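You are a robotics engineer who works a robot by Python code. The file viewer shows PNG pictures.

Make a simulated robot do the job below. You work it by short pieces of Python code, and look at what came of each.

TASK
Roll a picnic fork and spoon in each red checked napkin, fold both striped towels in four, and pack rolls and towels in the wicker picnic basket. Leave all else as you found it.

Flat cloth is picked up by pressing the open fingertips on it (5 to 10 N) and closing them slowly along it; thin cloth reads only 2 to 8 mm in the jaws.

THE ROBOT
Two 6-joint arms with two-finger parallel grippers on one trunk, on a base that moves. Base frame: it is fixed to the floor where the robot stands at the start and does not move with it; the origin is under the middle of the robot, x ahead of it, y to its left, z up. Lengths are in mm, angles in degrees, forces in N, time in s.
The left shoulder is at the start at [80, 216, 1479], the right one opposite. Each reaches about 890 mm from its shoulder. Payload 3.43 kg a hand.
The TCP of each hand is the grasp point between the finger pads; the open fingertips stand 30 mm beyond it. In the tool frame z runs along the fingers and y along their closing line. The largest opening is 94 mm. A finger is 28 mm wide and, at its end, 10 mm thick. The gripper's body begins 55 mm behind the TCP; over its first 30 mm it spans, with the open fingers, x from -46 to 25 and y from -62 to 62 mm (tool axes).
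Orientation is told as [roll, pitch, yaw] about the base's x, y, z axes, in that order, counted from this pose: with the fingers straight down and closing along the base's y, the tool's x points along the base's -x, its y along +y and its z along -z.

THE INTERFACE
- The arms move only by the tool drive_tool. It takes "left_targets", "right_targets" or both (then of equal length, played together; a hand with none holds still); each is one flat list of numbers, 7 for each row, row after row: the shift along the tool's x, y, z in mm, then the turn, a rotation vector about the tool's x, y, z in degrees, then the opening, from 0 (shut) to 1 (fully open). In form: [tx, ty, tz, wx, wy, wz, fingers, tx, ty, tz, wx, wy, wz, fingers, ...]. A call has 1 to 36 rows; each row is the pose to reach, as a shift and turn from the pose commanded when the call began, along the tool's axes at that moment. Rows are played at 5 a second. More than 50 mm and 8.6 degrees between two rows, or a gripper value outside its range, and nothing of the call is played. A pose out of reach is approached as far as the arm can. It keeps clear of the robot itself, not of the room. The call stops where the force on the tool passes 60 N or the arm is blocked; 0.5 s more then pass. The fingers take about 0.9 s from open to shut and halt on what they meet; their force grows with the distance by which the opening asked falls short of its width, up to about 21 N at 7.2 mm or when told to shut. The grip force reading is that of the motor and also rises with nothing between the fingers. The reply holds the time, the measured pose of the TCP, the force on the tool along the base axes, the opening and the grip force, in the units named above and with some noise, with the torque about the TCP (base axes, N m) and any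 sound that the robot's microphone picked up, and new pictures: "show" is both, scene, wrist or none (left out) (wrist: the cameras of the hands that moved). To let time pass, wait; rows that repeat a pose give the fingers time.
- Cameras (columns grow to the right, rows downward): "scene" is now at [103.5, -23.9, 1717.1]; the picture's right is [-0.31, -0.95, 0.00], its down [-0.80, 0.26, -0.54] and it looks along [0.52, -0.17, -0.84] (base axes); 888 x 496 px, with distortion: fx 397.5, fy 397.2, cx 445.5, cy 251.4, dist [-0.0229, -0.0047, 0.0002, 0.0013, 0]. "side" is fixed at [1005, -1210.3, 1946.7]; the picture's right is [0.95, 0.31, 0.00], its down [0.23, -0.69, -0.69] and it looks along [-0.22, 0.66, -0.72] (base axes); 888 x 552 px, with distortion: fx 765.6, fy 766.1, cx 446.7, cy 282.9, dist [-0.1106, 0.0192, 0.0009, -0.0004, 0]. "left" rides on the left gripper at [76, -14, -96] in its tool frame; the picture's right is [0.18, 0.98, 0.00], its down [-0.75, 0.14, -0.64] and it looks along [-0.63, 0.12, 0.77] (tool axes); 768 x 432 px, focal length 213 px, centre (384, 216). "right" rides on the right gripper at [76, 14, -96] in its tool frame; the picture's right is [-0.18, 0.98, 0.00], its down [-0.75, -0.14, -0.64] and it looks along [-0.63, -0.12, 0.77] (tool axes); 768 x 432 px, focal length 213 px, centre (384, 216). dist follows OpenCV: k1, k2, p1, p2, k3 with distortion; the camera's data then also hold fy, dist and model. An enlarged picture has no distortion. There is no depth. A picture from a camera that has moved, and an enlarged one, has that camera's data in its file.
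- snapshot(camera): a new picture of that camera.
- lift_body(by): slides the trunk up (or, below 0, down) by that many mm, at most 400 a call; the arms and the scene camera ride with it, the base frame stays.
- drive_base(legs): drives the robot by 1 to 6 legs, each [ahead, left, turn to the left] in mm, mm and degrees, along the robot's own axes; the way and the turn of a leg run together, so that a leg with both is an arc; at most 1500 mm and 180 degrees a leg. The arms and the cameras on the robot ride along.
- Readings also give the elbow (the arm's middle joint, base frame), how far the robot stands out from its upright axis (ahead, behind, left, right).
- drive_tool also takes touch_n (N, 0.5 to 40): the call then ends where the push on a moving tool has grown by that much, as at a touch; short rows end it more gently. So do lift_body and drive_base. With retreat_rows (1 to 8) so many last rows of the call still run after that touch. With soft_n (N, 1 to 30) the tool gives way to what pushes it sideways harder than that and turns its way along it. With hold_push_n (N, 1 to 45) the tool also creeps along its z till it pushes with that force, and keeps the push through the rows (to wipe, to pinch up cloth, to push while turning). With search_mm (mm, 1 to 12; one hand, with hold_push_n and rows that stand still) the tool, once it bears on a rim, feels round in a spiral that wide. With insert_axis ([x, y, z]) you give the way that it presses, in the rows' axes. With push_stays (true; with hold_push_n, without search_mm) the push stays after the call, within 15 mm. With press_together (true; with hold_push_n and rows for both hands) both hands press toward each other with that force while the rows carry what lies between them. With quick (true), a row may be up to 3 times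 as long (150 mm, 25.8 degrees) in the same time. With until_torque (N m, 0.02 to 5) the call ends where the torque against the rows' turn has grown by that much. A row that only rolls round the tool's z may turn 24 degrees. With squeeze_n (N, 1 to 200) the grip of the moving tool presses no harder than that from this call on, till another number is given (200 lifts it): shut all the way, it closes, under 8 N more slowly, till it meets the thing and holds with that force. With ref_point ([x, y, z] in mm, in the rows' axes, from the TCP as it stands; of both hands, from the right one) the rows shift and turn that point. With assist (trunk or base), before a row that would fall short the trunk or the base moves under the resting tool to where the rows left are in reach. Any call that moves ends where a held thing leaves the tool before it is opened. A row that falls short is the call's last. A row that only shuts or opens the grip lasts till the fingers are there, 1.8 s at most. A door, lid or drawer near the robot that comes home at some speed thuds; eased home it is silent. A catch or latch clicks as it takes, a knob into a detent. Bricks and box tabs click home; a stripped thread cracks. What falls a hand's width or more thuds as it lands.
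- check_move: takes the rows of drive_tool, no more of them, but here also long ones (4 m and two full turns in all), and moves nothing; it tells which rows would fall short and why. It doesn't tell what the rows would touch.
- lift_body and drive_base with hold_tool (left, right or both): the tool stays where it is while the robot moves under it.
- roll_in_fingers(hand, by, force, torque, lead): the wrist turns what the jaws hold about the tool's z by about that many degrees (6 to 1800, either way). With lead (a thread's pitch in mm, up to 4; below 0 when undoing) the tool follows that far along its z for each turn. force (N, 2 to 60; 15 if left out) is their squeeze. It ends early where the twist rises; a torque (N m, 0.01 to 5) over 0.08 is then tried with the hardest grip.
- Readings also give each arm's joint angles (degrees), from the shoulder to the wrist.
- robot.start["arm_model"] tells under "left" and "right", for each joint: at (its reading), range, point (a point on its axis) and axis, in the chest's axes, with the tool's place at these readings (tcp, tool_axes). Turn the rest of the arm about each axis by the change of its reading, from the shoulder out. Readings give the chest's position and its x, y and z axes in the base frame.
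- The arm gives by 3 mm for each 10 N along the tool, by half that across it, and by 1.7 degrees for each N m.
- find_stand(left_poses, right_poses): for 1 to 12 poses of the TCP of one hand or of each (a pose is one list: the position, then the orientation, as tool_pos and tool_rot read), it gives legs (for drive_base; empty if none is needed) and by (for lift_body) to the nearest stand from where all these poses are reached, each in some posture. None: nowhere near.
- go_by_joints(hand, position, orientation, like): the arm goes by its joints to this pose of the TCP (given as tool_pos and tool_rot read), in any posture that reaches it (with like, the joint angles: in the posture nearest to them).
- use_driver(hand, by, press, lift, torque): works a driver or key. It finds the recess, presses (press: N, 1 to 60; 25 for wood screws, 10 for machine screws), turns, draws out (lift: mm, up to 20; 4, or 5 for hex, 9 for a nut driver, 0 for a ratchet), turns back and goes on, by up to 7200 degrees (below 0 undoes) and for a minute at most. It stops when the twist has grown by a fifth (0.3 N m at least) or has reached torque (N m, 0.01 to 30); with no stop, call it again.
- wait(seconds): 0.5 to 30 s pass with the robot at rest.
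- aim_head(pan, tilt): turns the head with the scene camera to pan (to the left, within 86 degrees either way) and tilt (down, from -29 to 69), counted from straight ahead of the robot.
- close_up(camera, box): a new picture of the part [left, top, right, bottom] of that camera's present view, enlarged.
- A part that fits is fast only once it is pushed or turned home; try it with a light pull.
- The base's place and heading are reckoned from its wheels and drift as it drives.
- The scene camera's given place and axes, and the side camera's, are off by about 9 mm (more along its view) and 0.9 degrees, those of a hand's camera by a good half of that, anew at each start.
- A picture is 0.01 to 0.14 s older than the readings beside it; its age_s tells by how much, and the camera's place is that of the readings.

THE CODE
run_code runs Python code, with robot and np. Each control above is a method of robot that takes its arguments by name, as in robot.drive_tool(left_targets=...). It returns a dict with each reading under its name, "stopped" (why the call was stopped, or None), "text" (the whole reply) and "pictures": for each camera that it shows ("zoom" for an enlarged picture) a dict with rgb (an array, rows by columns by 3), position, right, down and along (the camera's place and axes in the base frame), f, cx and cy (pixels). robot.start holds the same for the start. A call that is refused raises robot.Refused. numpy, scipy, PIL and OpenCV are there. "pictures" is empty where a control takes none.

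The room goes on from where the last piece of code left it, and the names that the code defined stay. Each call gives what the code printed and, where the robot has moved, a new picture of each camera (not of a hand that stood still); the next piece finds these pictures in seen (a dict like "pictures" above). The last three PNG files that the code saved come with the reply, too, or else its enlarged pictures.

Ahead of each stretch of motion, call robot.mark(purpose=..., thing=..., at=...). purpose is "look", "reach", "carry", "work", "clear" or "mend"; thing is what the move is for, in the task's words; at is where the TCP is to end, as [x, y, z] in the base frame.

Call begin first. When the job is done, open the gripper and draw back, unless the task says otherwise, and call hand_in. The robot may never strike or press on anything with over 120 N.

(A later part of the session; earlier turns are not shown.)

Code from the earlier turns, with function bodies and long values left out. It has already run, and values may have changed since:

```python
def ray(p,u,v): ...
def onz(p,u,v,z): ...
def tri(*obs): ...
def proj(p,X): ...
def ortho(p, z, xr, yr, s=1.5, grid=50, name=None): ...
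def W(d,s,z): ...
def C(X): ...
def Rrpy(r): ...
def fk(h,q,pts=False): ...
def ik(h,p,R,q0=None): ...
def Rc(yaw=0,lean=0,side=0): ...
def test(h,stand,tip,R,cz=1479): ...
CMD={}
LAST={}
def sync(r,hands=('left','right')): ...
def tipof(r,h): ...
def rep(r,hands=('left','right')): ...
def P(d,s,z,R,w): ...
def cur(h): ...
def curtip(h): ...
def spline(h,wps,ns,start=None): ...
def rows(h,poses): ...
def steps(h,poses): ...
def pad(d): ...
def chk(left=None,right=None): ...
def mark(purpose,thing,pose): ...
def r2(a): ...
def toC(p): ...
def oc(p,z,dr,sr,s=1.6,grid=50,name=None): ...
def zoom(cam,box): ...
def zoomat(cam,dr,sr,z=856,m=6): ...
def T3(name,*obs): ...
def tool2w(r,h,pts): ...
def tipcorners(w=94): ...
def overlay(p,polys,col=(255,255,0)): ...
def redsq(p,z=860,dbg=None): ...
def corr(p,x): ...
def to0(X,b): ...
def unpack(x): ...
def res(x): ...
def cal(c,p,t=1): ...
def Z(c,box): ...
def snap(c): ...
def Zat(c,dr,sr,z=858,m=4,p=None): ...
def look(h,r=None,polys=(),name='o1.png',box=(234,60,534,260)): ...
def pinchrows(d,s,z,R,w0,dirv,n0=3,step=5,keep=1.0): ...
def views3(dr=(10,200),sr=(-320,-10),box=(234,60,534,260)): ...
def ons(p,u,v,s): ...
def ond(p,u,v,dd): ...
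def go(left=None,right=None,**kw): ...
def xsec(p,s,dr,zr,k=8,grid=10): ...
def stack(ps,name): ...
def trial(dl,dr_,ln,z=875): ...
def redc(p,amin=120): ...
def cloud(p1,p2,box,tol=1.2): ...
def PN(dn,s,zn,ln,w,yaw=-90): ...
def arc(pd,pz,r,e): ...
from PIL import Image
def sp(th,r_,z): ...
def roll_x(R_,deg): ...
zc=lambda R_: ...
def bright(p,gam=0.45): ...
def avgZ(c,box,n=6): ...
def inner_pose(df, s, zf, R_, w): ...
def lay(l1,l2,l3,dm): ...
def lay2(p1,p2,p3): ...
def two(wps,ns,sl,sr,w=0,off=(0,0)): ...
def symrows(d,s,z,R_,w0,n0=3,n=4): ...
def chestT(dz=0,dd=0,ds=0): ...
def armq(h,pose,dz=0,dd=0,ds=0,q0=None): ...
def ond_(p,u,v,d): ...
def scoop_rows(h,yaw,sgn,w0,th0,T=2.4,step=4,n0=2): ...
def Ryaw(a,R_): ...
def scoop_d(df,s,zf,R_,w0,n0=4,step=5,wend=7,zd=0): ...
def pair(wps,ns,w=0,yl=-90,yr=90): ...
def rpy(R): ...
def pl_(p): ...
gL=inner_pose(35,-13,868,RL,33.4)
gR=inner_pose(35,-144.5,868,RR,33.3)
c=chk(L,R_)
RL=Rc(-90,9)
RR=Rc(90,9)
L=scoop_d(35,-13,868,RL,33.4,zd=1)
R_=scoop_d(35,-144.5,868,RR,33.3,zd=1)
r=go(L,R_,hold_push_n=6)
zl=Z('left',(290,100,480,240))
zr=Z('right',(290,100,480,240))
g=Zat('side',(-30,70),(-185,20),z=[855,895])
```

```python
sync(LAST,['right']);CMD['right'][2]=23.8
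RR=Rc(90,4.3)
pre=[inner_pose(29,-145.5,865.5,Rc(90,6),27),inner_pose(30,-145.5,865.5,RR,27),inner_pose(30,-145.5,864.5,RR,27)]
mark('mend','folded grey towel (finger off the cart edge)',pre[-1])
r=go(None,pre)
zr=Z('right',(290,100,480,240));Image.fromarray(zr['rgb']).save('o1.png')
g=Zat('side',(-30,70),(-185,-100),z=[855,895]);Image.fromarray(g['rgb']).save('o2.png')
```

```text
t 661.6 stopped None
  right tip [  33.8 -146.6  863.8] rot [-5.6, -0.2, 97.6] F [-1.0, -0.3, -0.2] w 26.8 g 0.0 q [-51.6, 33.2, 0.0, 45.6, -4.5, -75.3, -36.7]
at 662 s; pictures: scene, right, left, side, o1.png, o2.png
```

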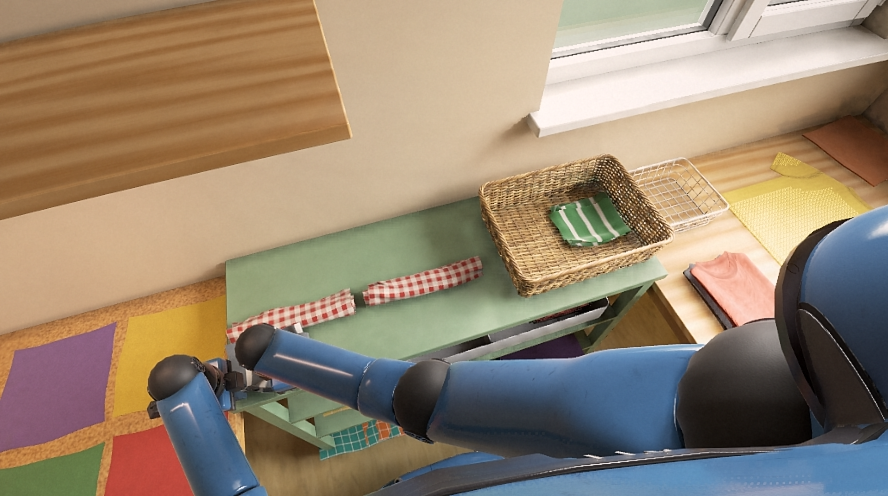

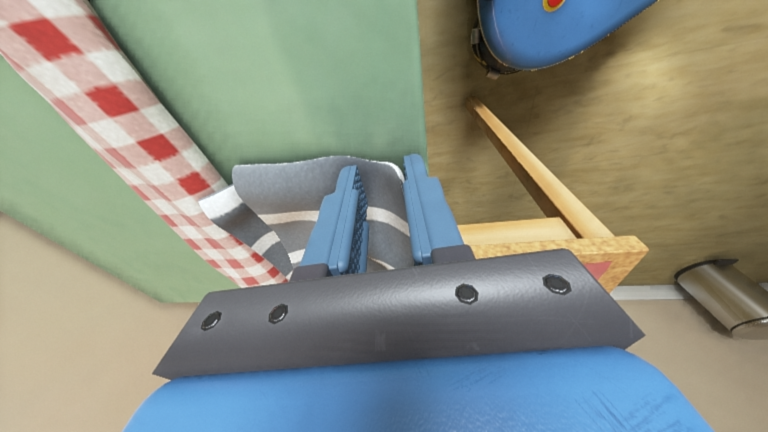

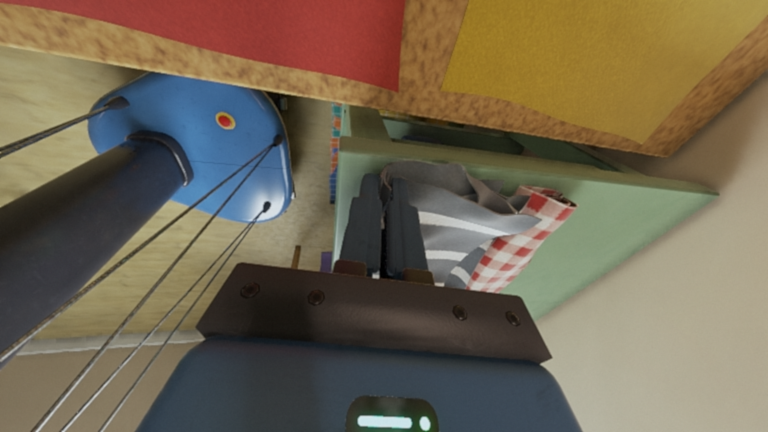

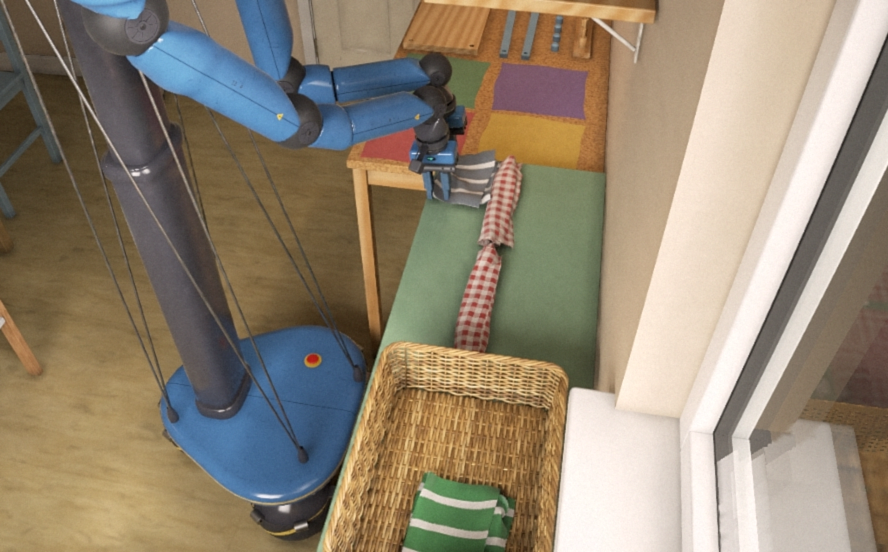

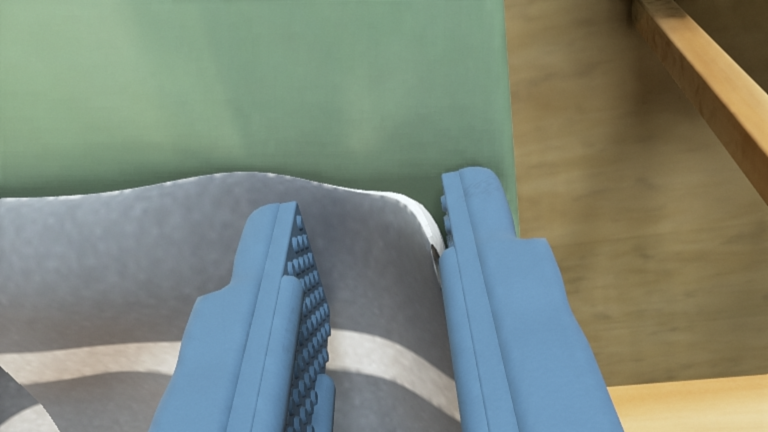

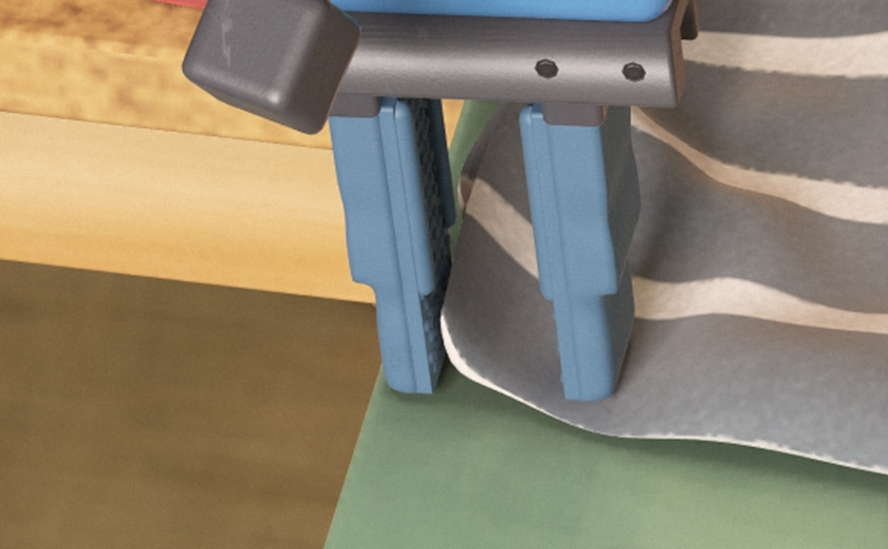

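```python
sync(LAST,['right']);CMD['right'][2]=26.8
Rn=CMD['right'][1]
rows_=[P(33.8+0.3*i,-146.6,863.5,Rn,w) for i,w in enumerate([26.8,21,15,10,0,0,0])]
mark('reach','folded grey towel (pinch near side)',rows_[-1])
r=go(None,rows_,hold_push_n=4)
zr=Z('right',(290,100,480,240));Image.fromarray(zr['rgb']).save('o1.png')
g=Zat('side',(-10,90),(-185,-100),z=[855,895]);Image.fromarray(g['rgb']).save('o2.png')
```

```text
t 664.9 stopped None
  right tip [  35.5 -144.8  864.3] rot [-5.9, -0.6, 97.6] F [-2.8, -0.6, 4.3] w 4.2 g 21.0 q [-51.5, 33.3, 0.0, 45.3, -4.4, -74.6, -36.7]
at 665 s; pictures: scene, right, side, o1.png, o2.png
```

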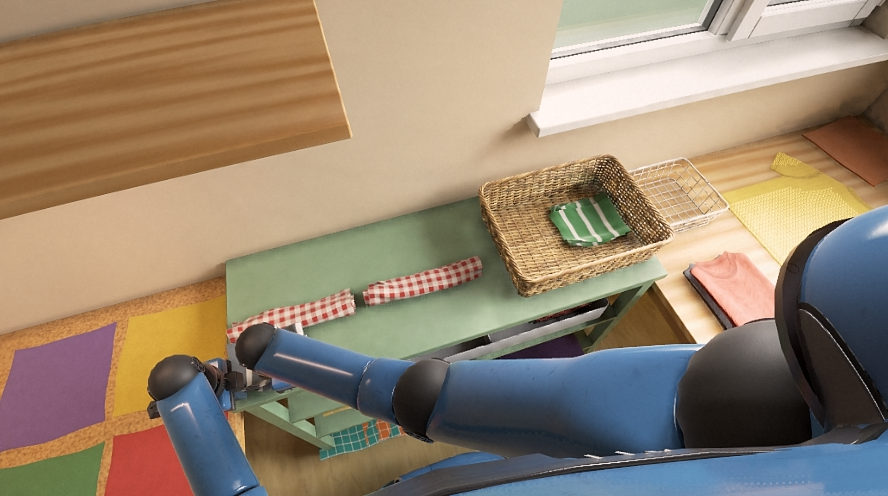

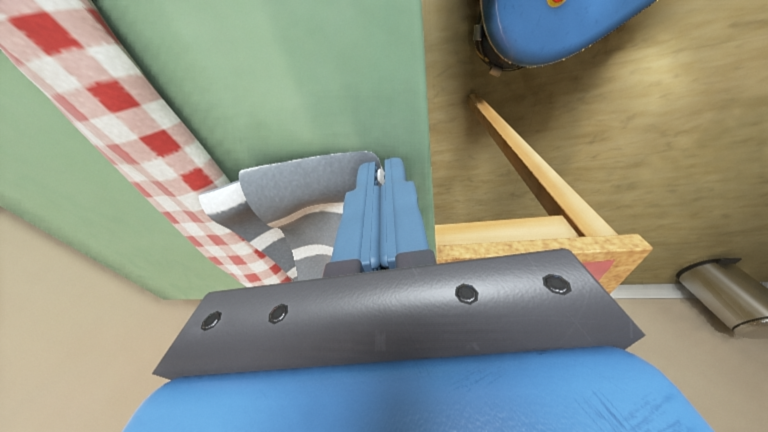

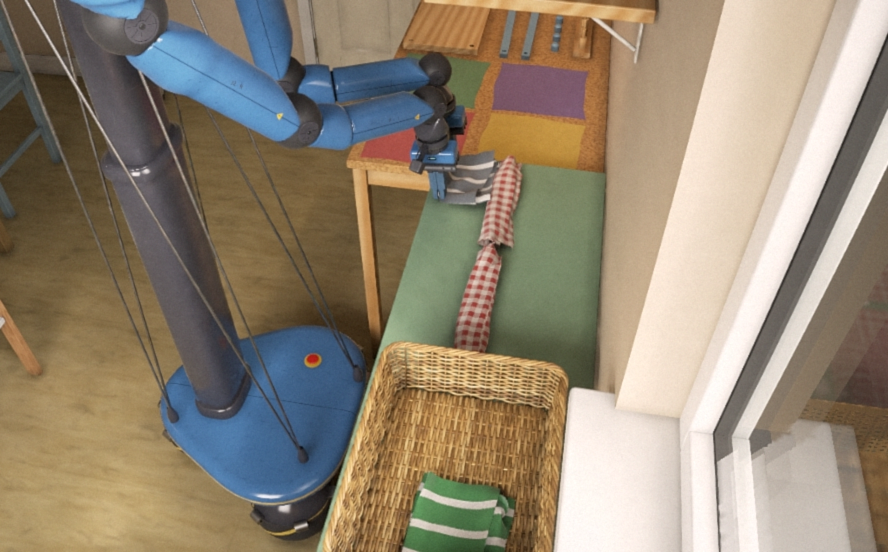

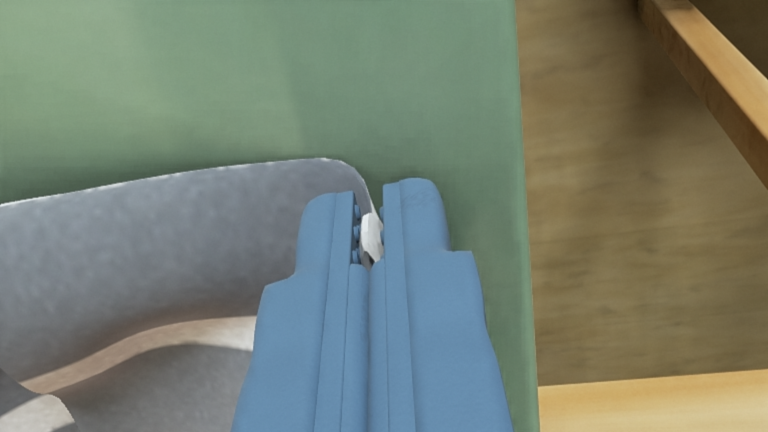

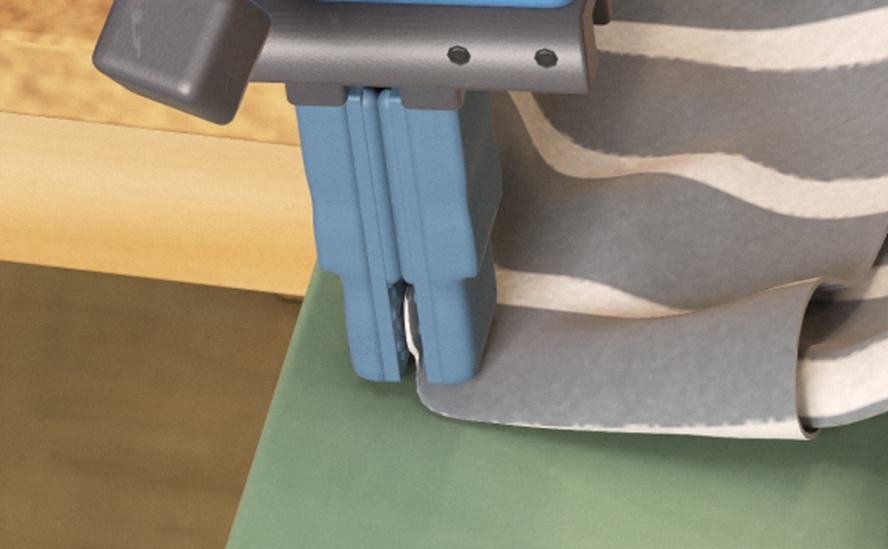

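```python
CMD['left'][2]=0;CMD['right'][2]=0
L=spline('left',[P(42,-14.5,915,Rc(-90,9),0),P(68,-22,985,Rc(-90,14),0),P(92,-85,1060,Rc(-90,24),0),P(100,-190,1110,Rc(-90,32),0)],[3,3,3,4])
R_=spline('right',[P(45,-145.5,915,Rc(90,8),0),P(69,-154,985,Rc(90,14),0),P(92,-217,1060,Rc(90,24),0),P(100,-322,1110,Rc(90,32),0)],[3,3,3,4])
c=chk(L,R_)
if 'every row is in reach' in c['text']:
    mark('carry','folded grey towel',L[-1])
    r=go(L,R_)
    zl=avgZ('left',(290,90,440,200),3);zr=Z('right',(300,60,520,225))
    Image.fromarray(np.hstack([bright(zl,0.6),zr['rgb']])).save('o1.png')
    g=Zat('side',(70,200),(-350,-165),z=[960,1125]);Image.fromarray(g['rgb']).save('o2.png')
    k=Zat('scene',(70,200),(-350,-165),z=[960,1100]);Image.fromarray(k['rgb']).save('o3.png')
```

```text
{'left': (13, (np.float64(36.6), np.float64(3.3))), 'right': (13, (np.float64(36.4), np.float64(3.3)))} every row is in reach
t 668.0 stopped None
  left tip [ 105.4 -191.7 1107.2] rot [31.7, 0.3, -82.3] F [-0.3, -0.9, -1.7] w 4.7 g 7.0 q [-11.0, 2.0, 0.0, 130.9, -5.8, -101.6, -82.5]
  right tip [ 100.2 -321.  1110.5] rot [-31.5, 0.6, 97.9] F [-0.3, -0.2, 0.7] w 4.0 g 20.8 q [-39.7, 13.2, 0.0, 117.0, -20.8, -104.4, -59.9]
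at 668 s; pictures: scene, right, left, side, o1.png, o2.png, o3.png
```

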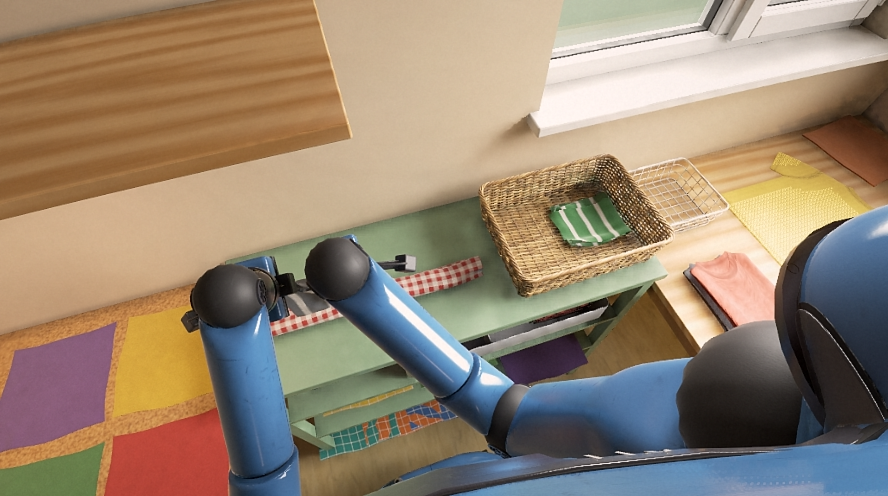

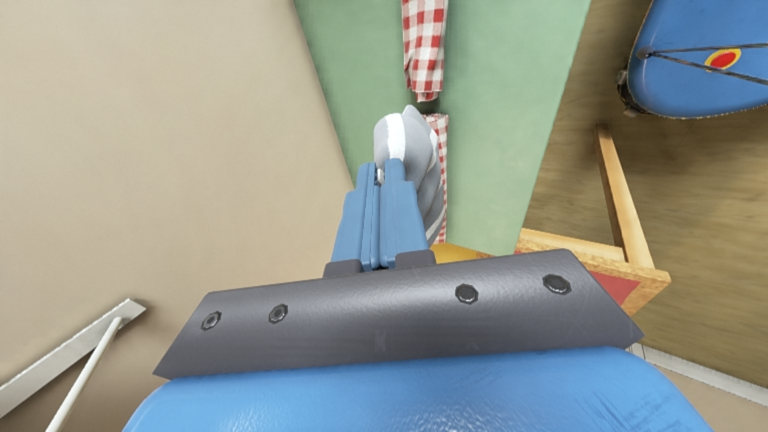

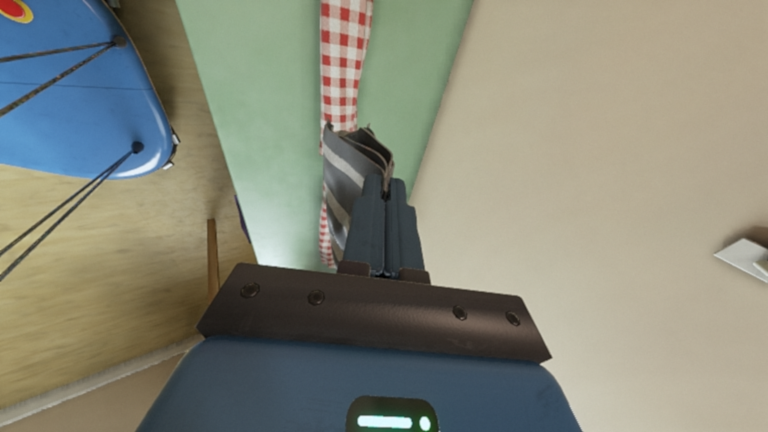

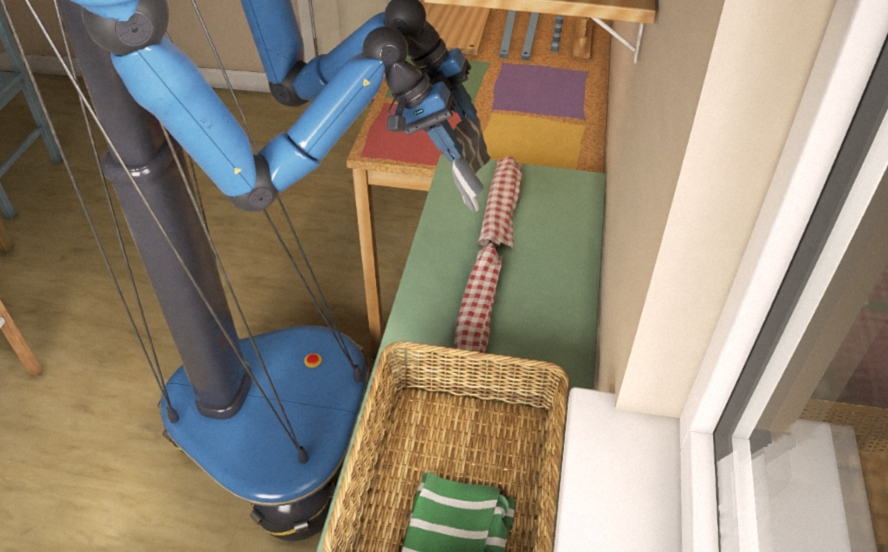

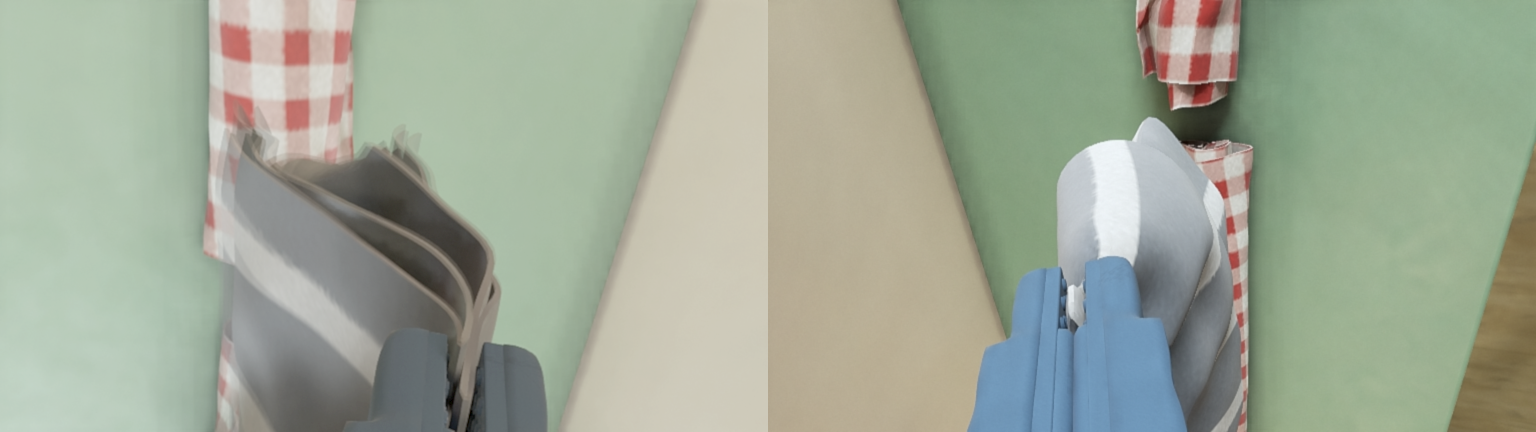

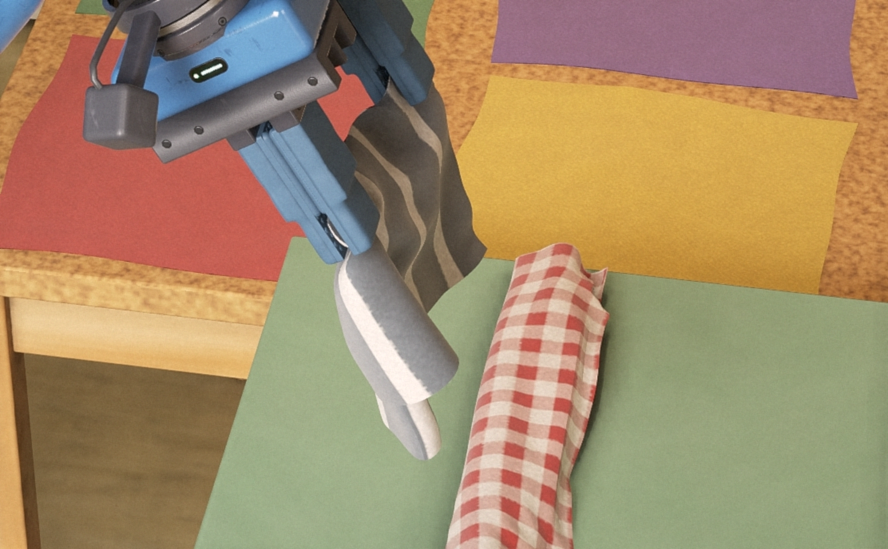

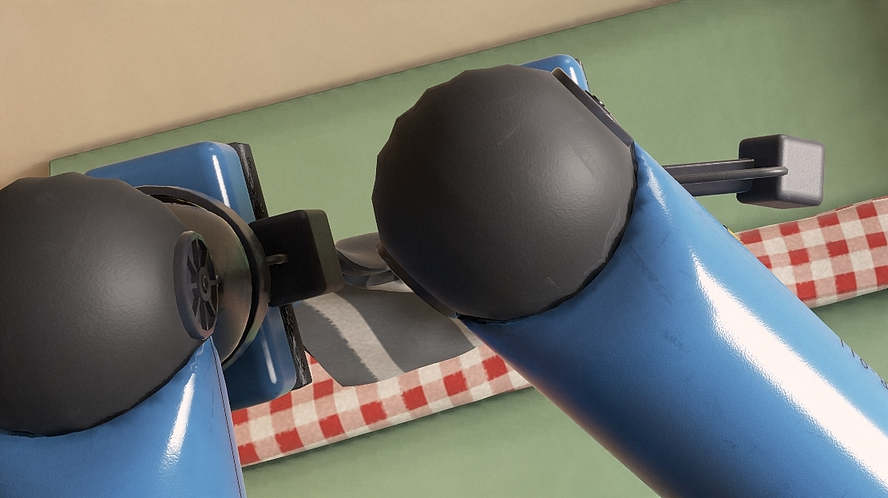

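```python
zl=avgZ('left',(305,100,425,195),2);Image.fromarray(bright(zl,0.55)).save('o2.png')
mark('carry','folded grey towel (to the basket)',P(170,-480,1110,Rc(-90,32),0))
r=robot.drive_base(legs=[[66,-290,0]]);sync(r);rep(r);CMD['left'][2]=0;CMD['right'][2]=0
print(r['robot x, y, heading'],C(list(r['robot x, y, heading'][:2])+[0]))
sc=snap('scene')
kb=Zat('scene',(40,345),(-1050,-660),z=[860,970],p=sc)
Image.fromarray(np.hstack([oc(kb,964,(20,370),(-1080,-630),1.7,50),oc(kb,872,(20,370),(-1080,-630),1.7,50)])).save('o1.png')
```

```text
t 671.1 stopped None
  left tip [ 172.9 -480.8 1107.5] rot [31.6, 0.2, -82.4] F [0.0, -0.9, -1.8] w 4.7 g 6.8 q [-10.9, 2.1, 0.0, 130.9, -5.5, -101.8, -82.5]
  right tip [ 167.8 -609.9 1110.9] rot [-31.6, 0.3, 97.8] F [0.0, -1.1, 0.4] w 4.0 g 20.9 q [-39.6, 13.1, 0.0, 117.2, -20.7, -104.3, -59.8]
[290.6, -513.4, 8.2] [-334.7 -644.4    0. ]
at 671 s; pictures: scene, right, left, side, o2.png, o1.png
```

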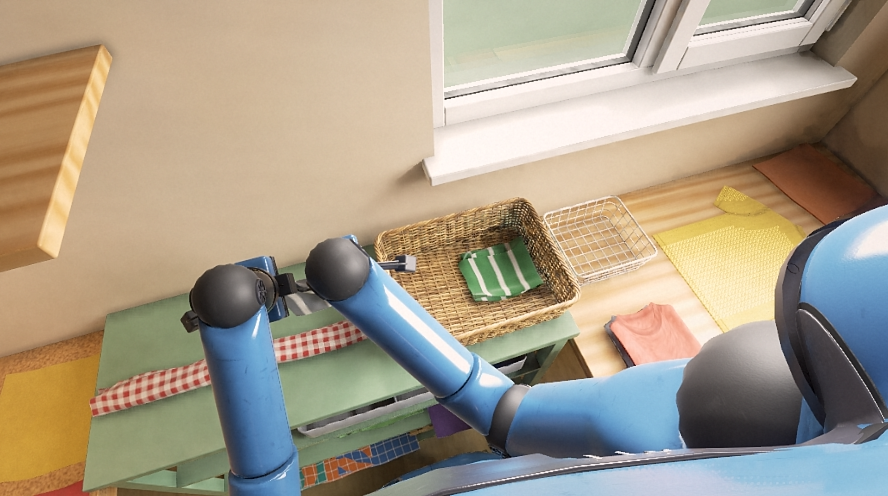

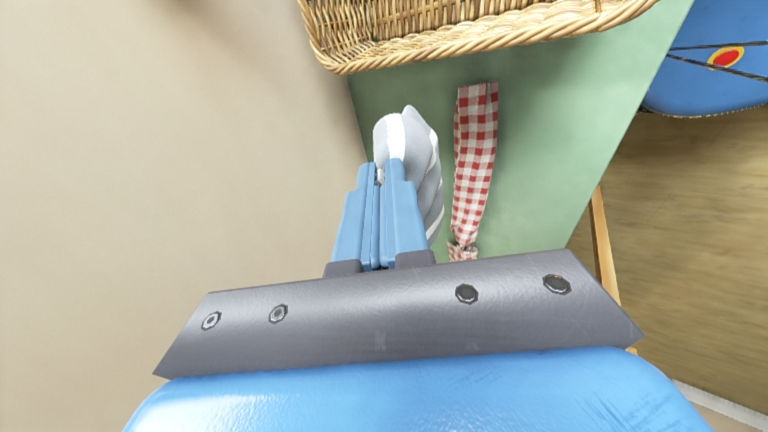

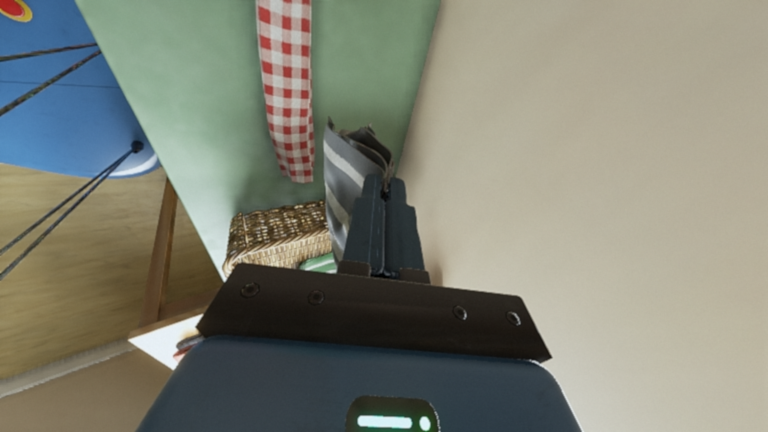

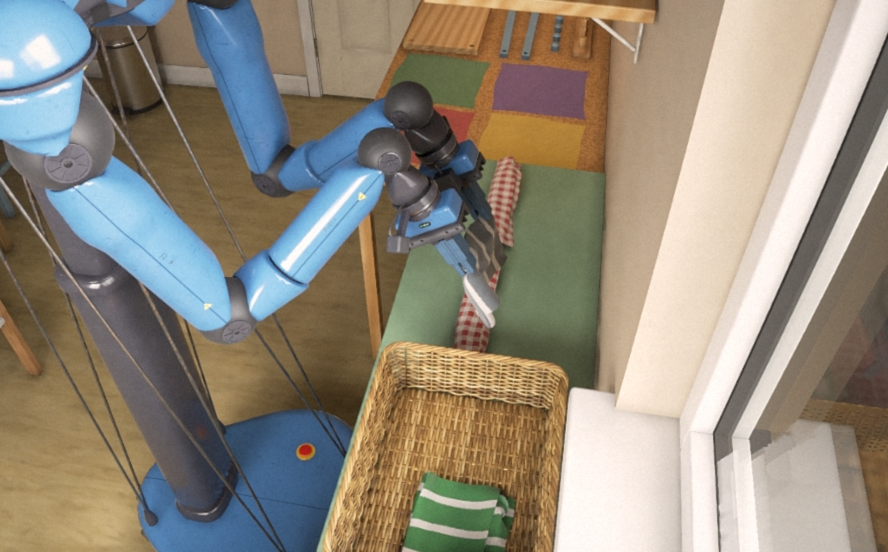

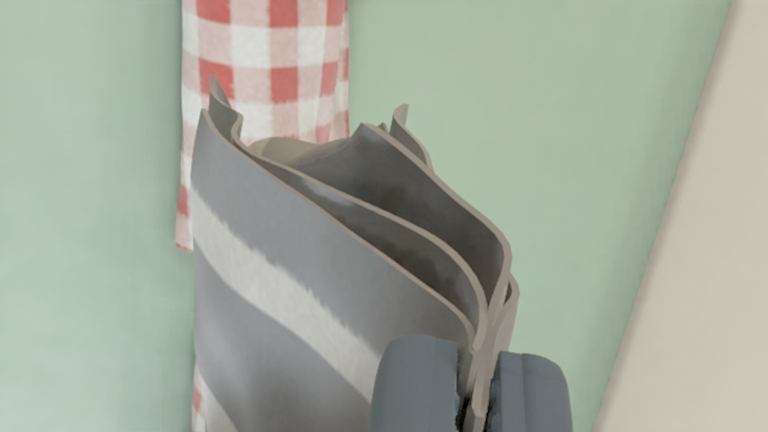

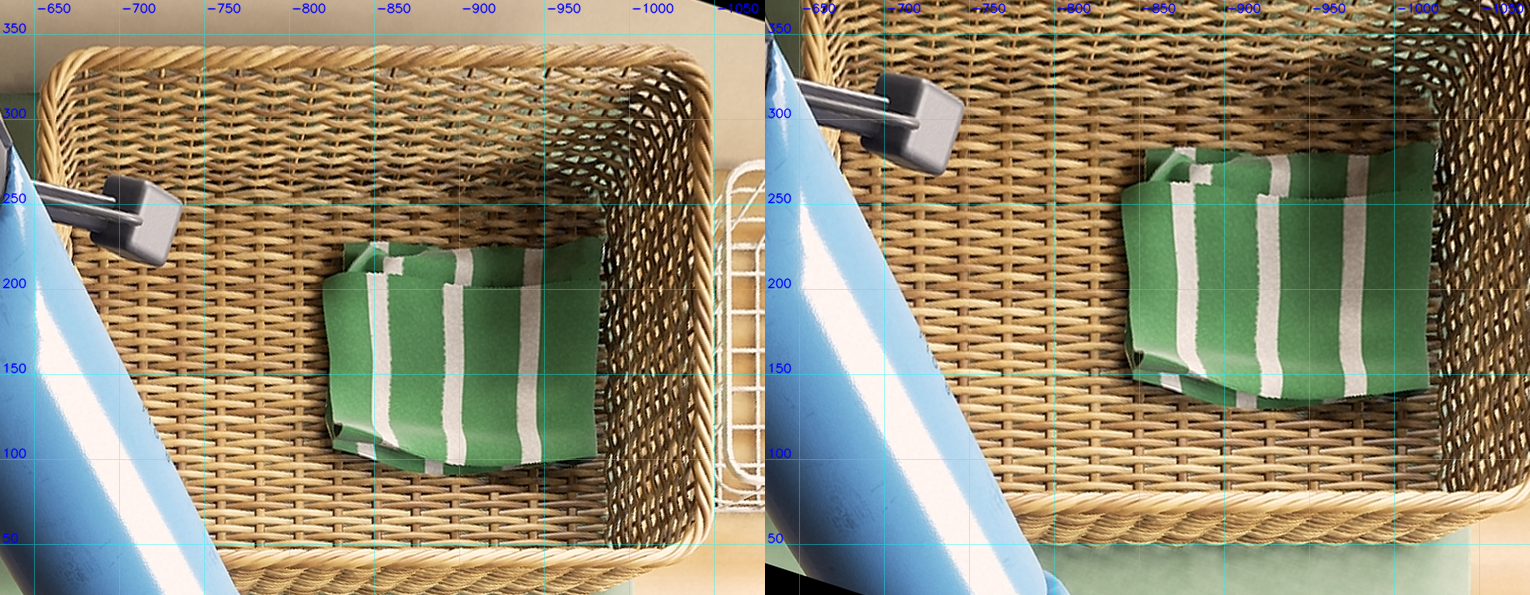

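```python
L,R_=pair([(190,-640,1108,31,2,133),(225,-704,1082,28,4,135),(268,-706,1030,25,10,135),(286,-706,1004,24,14,135)],[4,3,3,3])
c=chk(L,R_)
if 'every row is in reach' in c['text']:
    mark('carry','folded grey towel (into the basket)',L[-1])
    r=go(L,R_)
    z1=avgZ('left',(305,90,445,195),3);Image.fromarray(bright(z1,0.5)).save('o1.png')
    zr=Z('right',(260,40,520,240));Image.fromarray(zr['rgb']).save('o2.png')
    g=Zat('side',(220,340),(-870,-680),z=[866,1000]);Image.fromarray(g['rgb']).save('o3.png')
```

```text
{'left': (13, (np.float64(48.2), np.float64(1.0))), 'right': (13, (np.float64(49.4), np.float64(1.0)))} every row is in reach
t 675.2 stopped None
  left tip [ 299.7 -704.9 1004.4] rot [24.3, -0.3, -82.0] F [0.5, -0.9, -0.7] w 4.7 g 6.6 q [-32.0, 30.8, 0.0, 71.7, -12.4, -81.5, -58.6]
  right tip [ 287.1 -840.1 1004.1] rot [-24.3, 0.0, 98.0] F [-0.6, -1.2, 0.5] w 4.0 g 20.7 q [-1.4, 15.2, 0.0, 95.9, -0.7, -86.8, -88.4]
at 675 s; pictures: scene, right, left, side, o1.png, o2.png, o3.png
```

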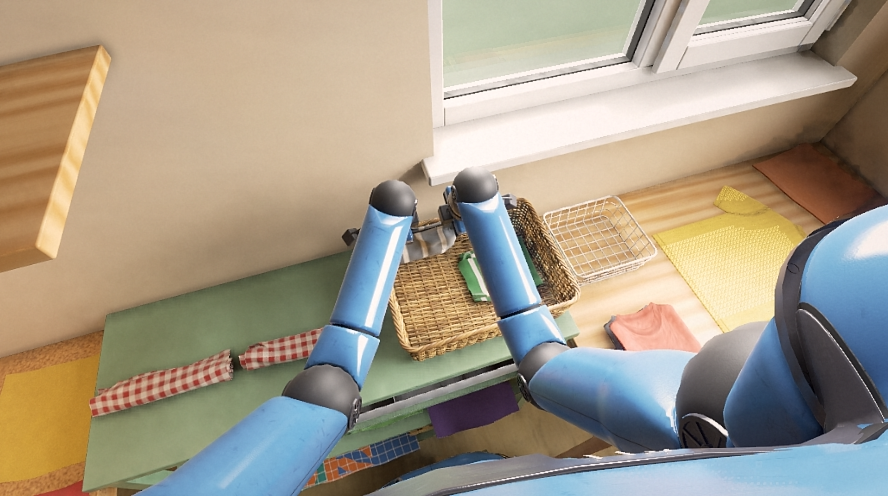

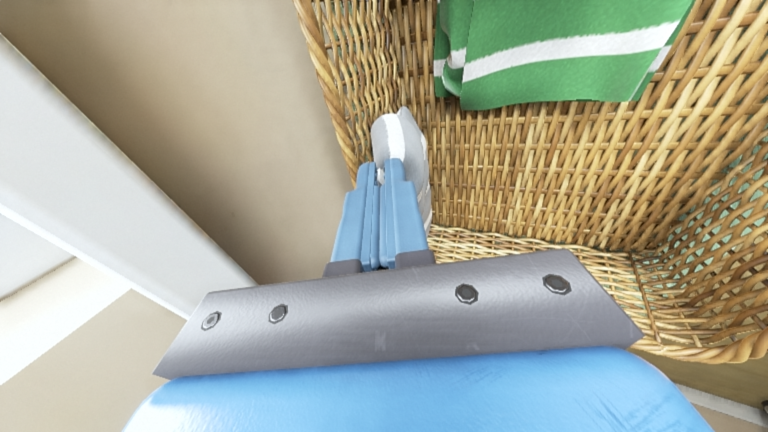

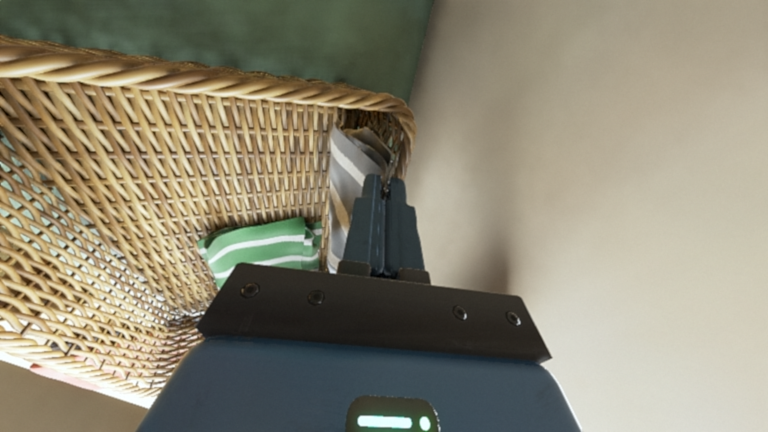

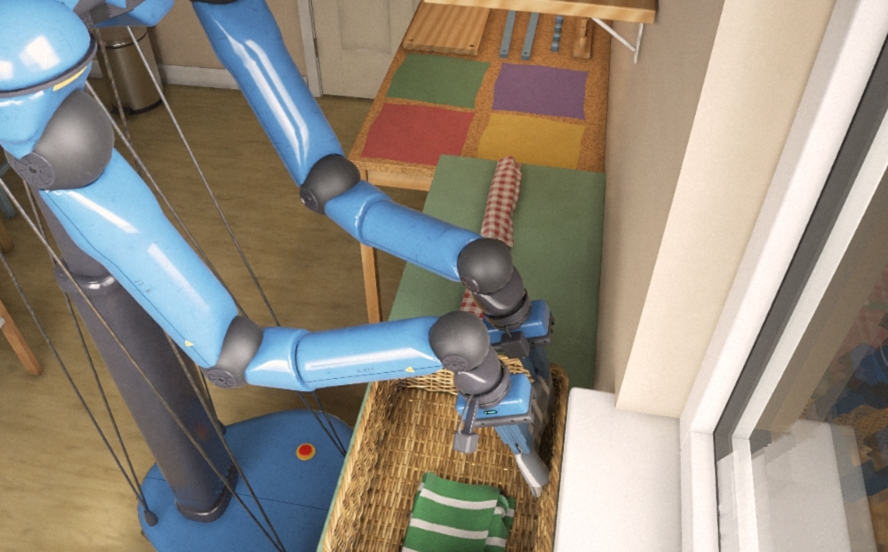

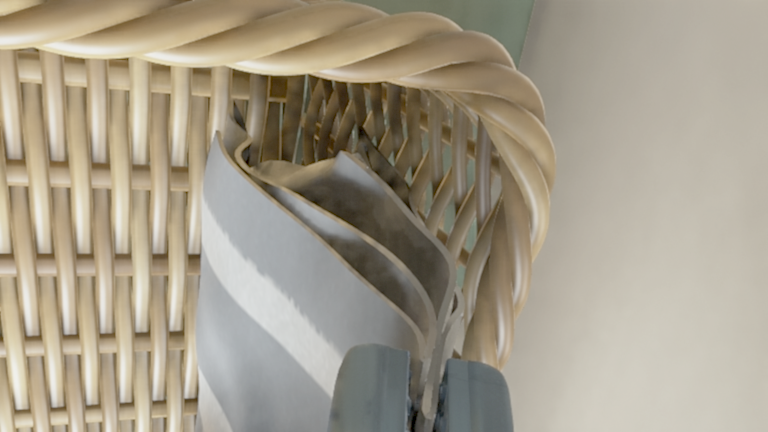

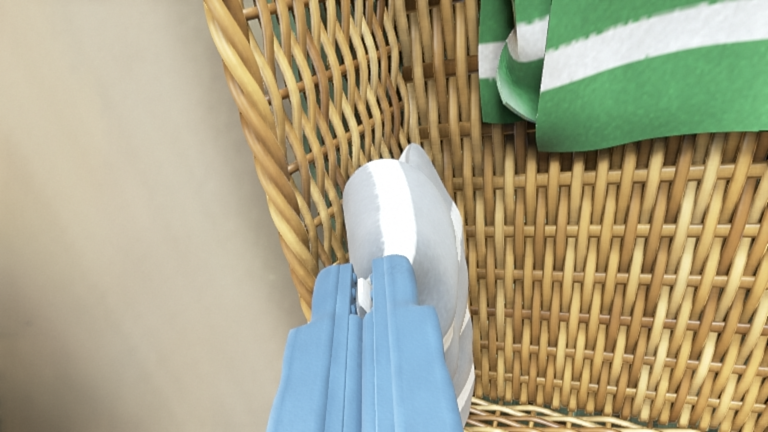

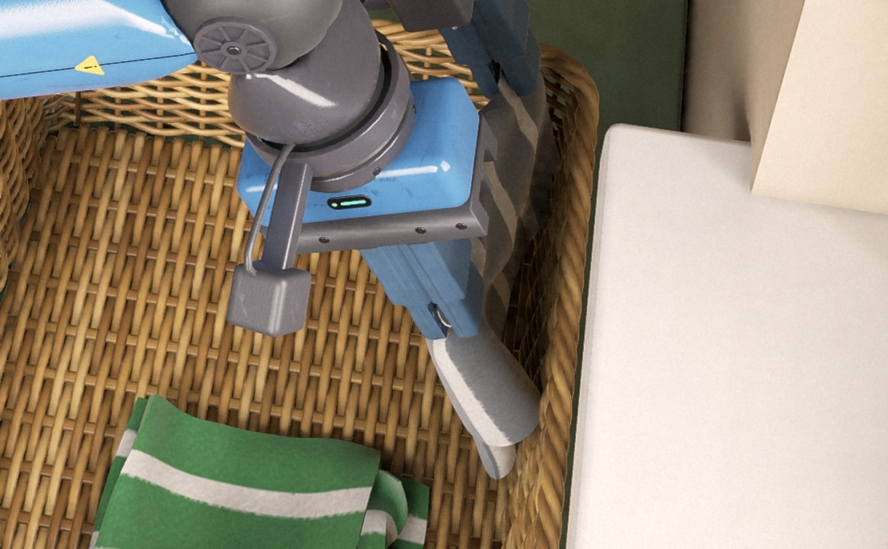

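```python
L,R_=pair([(274,-706,991,25,13,135),(250,-706,973,25,8,135),(226,-706,946,24,4,135)],[2,3,3])
c=chk(L,R_)
if 'every row is in reach' in c['text']:
    mark('carry','folded grey towel (lay in the basket)',L[-1])
    r=go(L,R_)
    z1=avgZ('left',(305,90,475,205),3);Image.fromarray(bright(z1,0.5)).save('o1.png')
    zr=Z('right',(260,40,520,240));Image.fromarray(zr['rgb']).save('o2.png')
    g=Zat('side',(200,340),(-870,-680),z=[866,950]);Image.fromarray(g['rgb']).save('o3.png')
```

```text
{'left': (8, (np.float64(13.5), np.float64(0.5))), 'right': (8, (np.float64(12.7), np.float64(0.5)))} every row is in reach
t 678.2 stopped None
  left tip [ 230.8 -705.5  945.8] rot [23.9, -0.3, -82.1] F [-0.4, -1.1, -0.5] w 4.7 g 6.4 q [-36.3, 20.2, 0.0, 78.1, -13.8, -78.8, -53.7]
  right tip [ 227.5 -840.8  946.5] rot [-24.0, -0.2, 98.0] F [0.1, 0.3, 0.7] w 4.0 g 21.2 q [-1.5, 4.4, 0.0, 99.6, -0.6, -80.1, -88.1]
at 678 s; pictures: scene, right, left, side, o1.png, o2.png, o3.png
```

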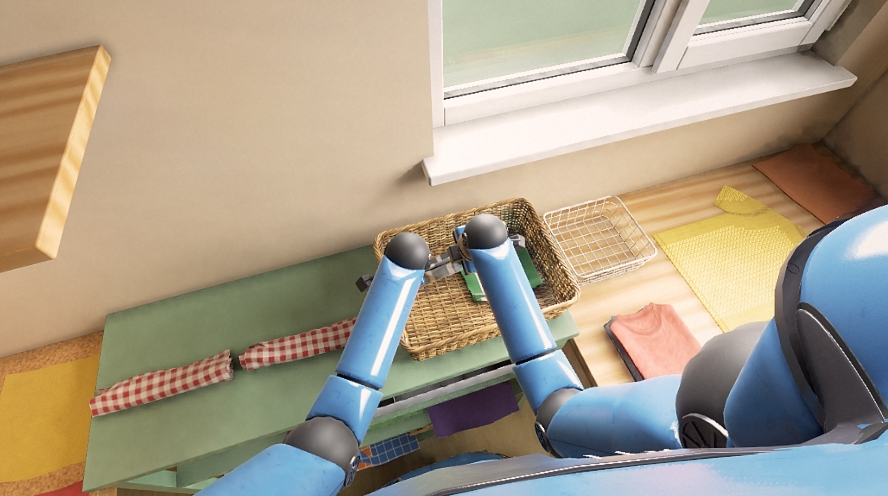

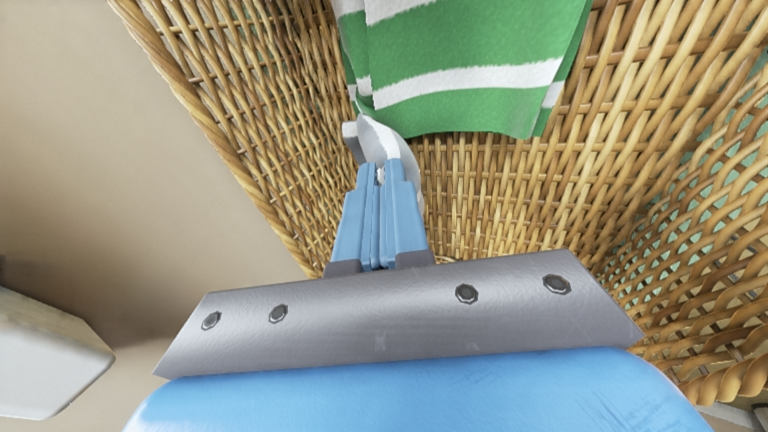

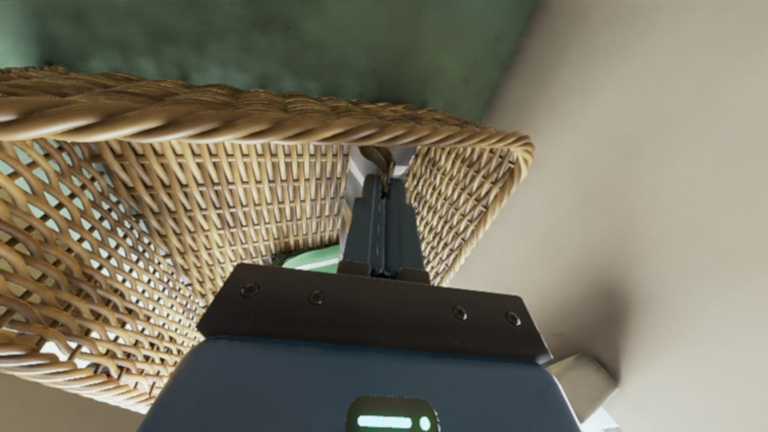

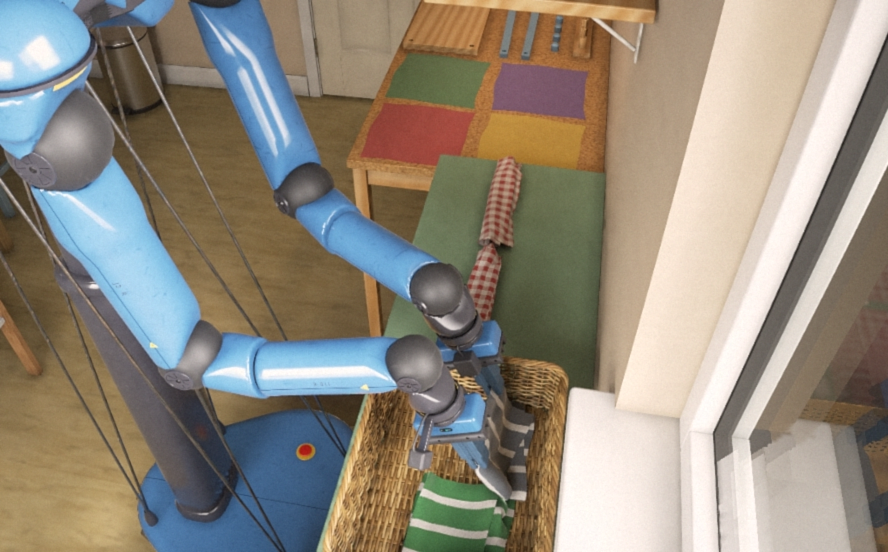

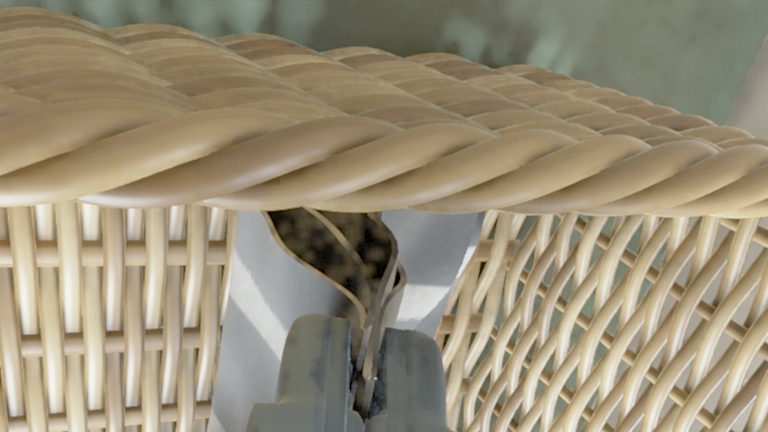

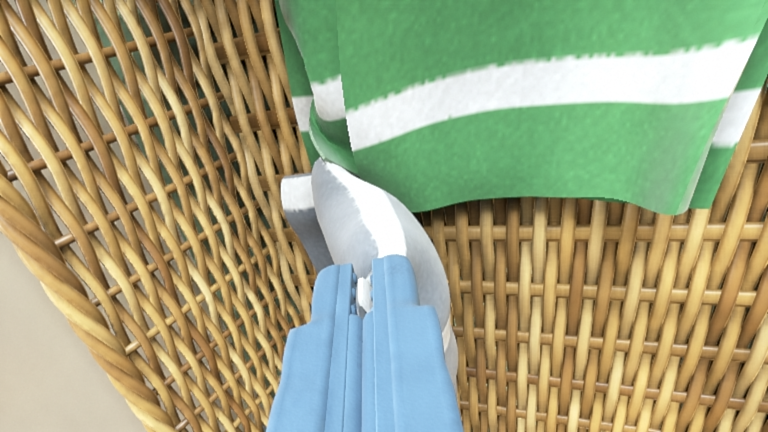

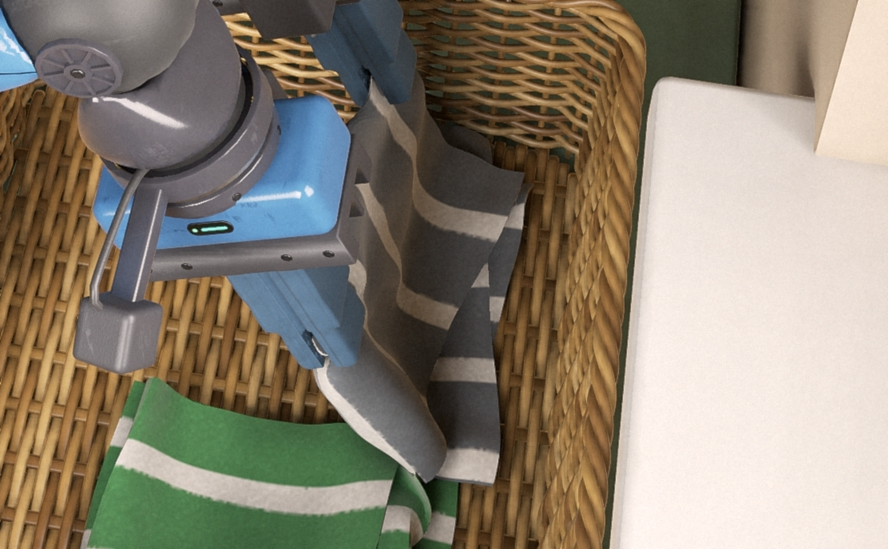

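```python
L=spline('left',[P(203,-706,917,Rc(-90,23),0),P(186,-706,898,Rc(-90,22),0),P(177,-706,888,Rc(-90,22),0)],[3,2,2])
R_=spline('right',[P(202,-841,920,Rc(90,23),0),P(185,-841,902,Rc(90,22),0),P(176,-841,893,Rc(90,22),0)],[3,2,2])
c=chk(L,R_)
if 'every row is in reach' in c['text']:
    mark('carry','folded grey towel (lay in the basket)',L[-1])
    r=go(L,R_)
    zr=Z('right',(220,60,500,240));Image.fromarray(zr['rgb']).save('o2.png')
    g=Zat('side',(120,340),(-870,-680),z=[866,920]);Image.fromarray(g['rgb']).save('o3.png')
```

```text
{'left': (7, (np.float64(13.5), np.float64(0.5))), 'right': (7, (np.float64(13.1), np.float64(0.5)))} every row is in reach
t 680.2 stopped None
  left tip [ 177.3 -706.2  888.2] rot [22.1, 0.0, -82.1] F [-0.3, -1.2, -0.1] w 4.5 g 6.3 q [-40.0, 14.3, 0.0, 76.8, -14.5, -74.2, -48.5]
  right tip [ 176.9 -841.2  893. ] rot [-22.0, 0.3, 98.0] F [-0.7, -0.3, 0.5] w 4.0 g 20.8 q [-2.0, -2.8, 0.0, 98.7, -1.2, -74.0, -87.6]
at 680 s; pictures: scene, right, left, side, o2.png, o3.png
```

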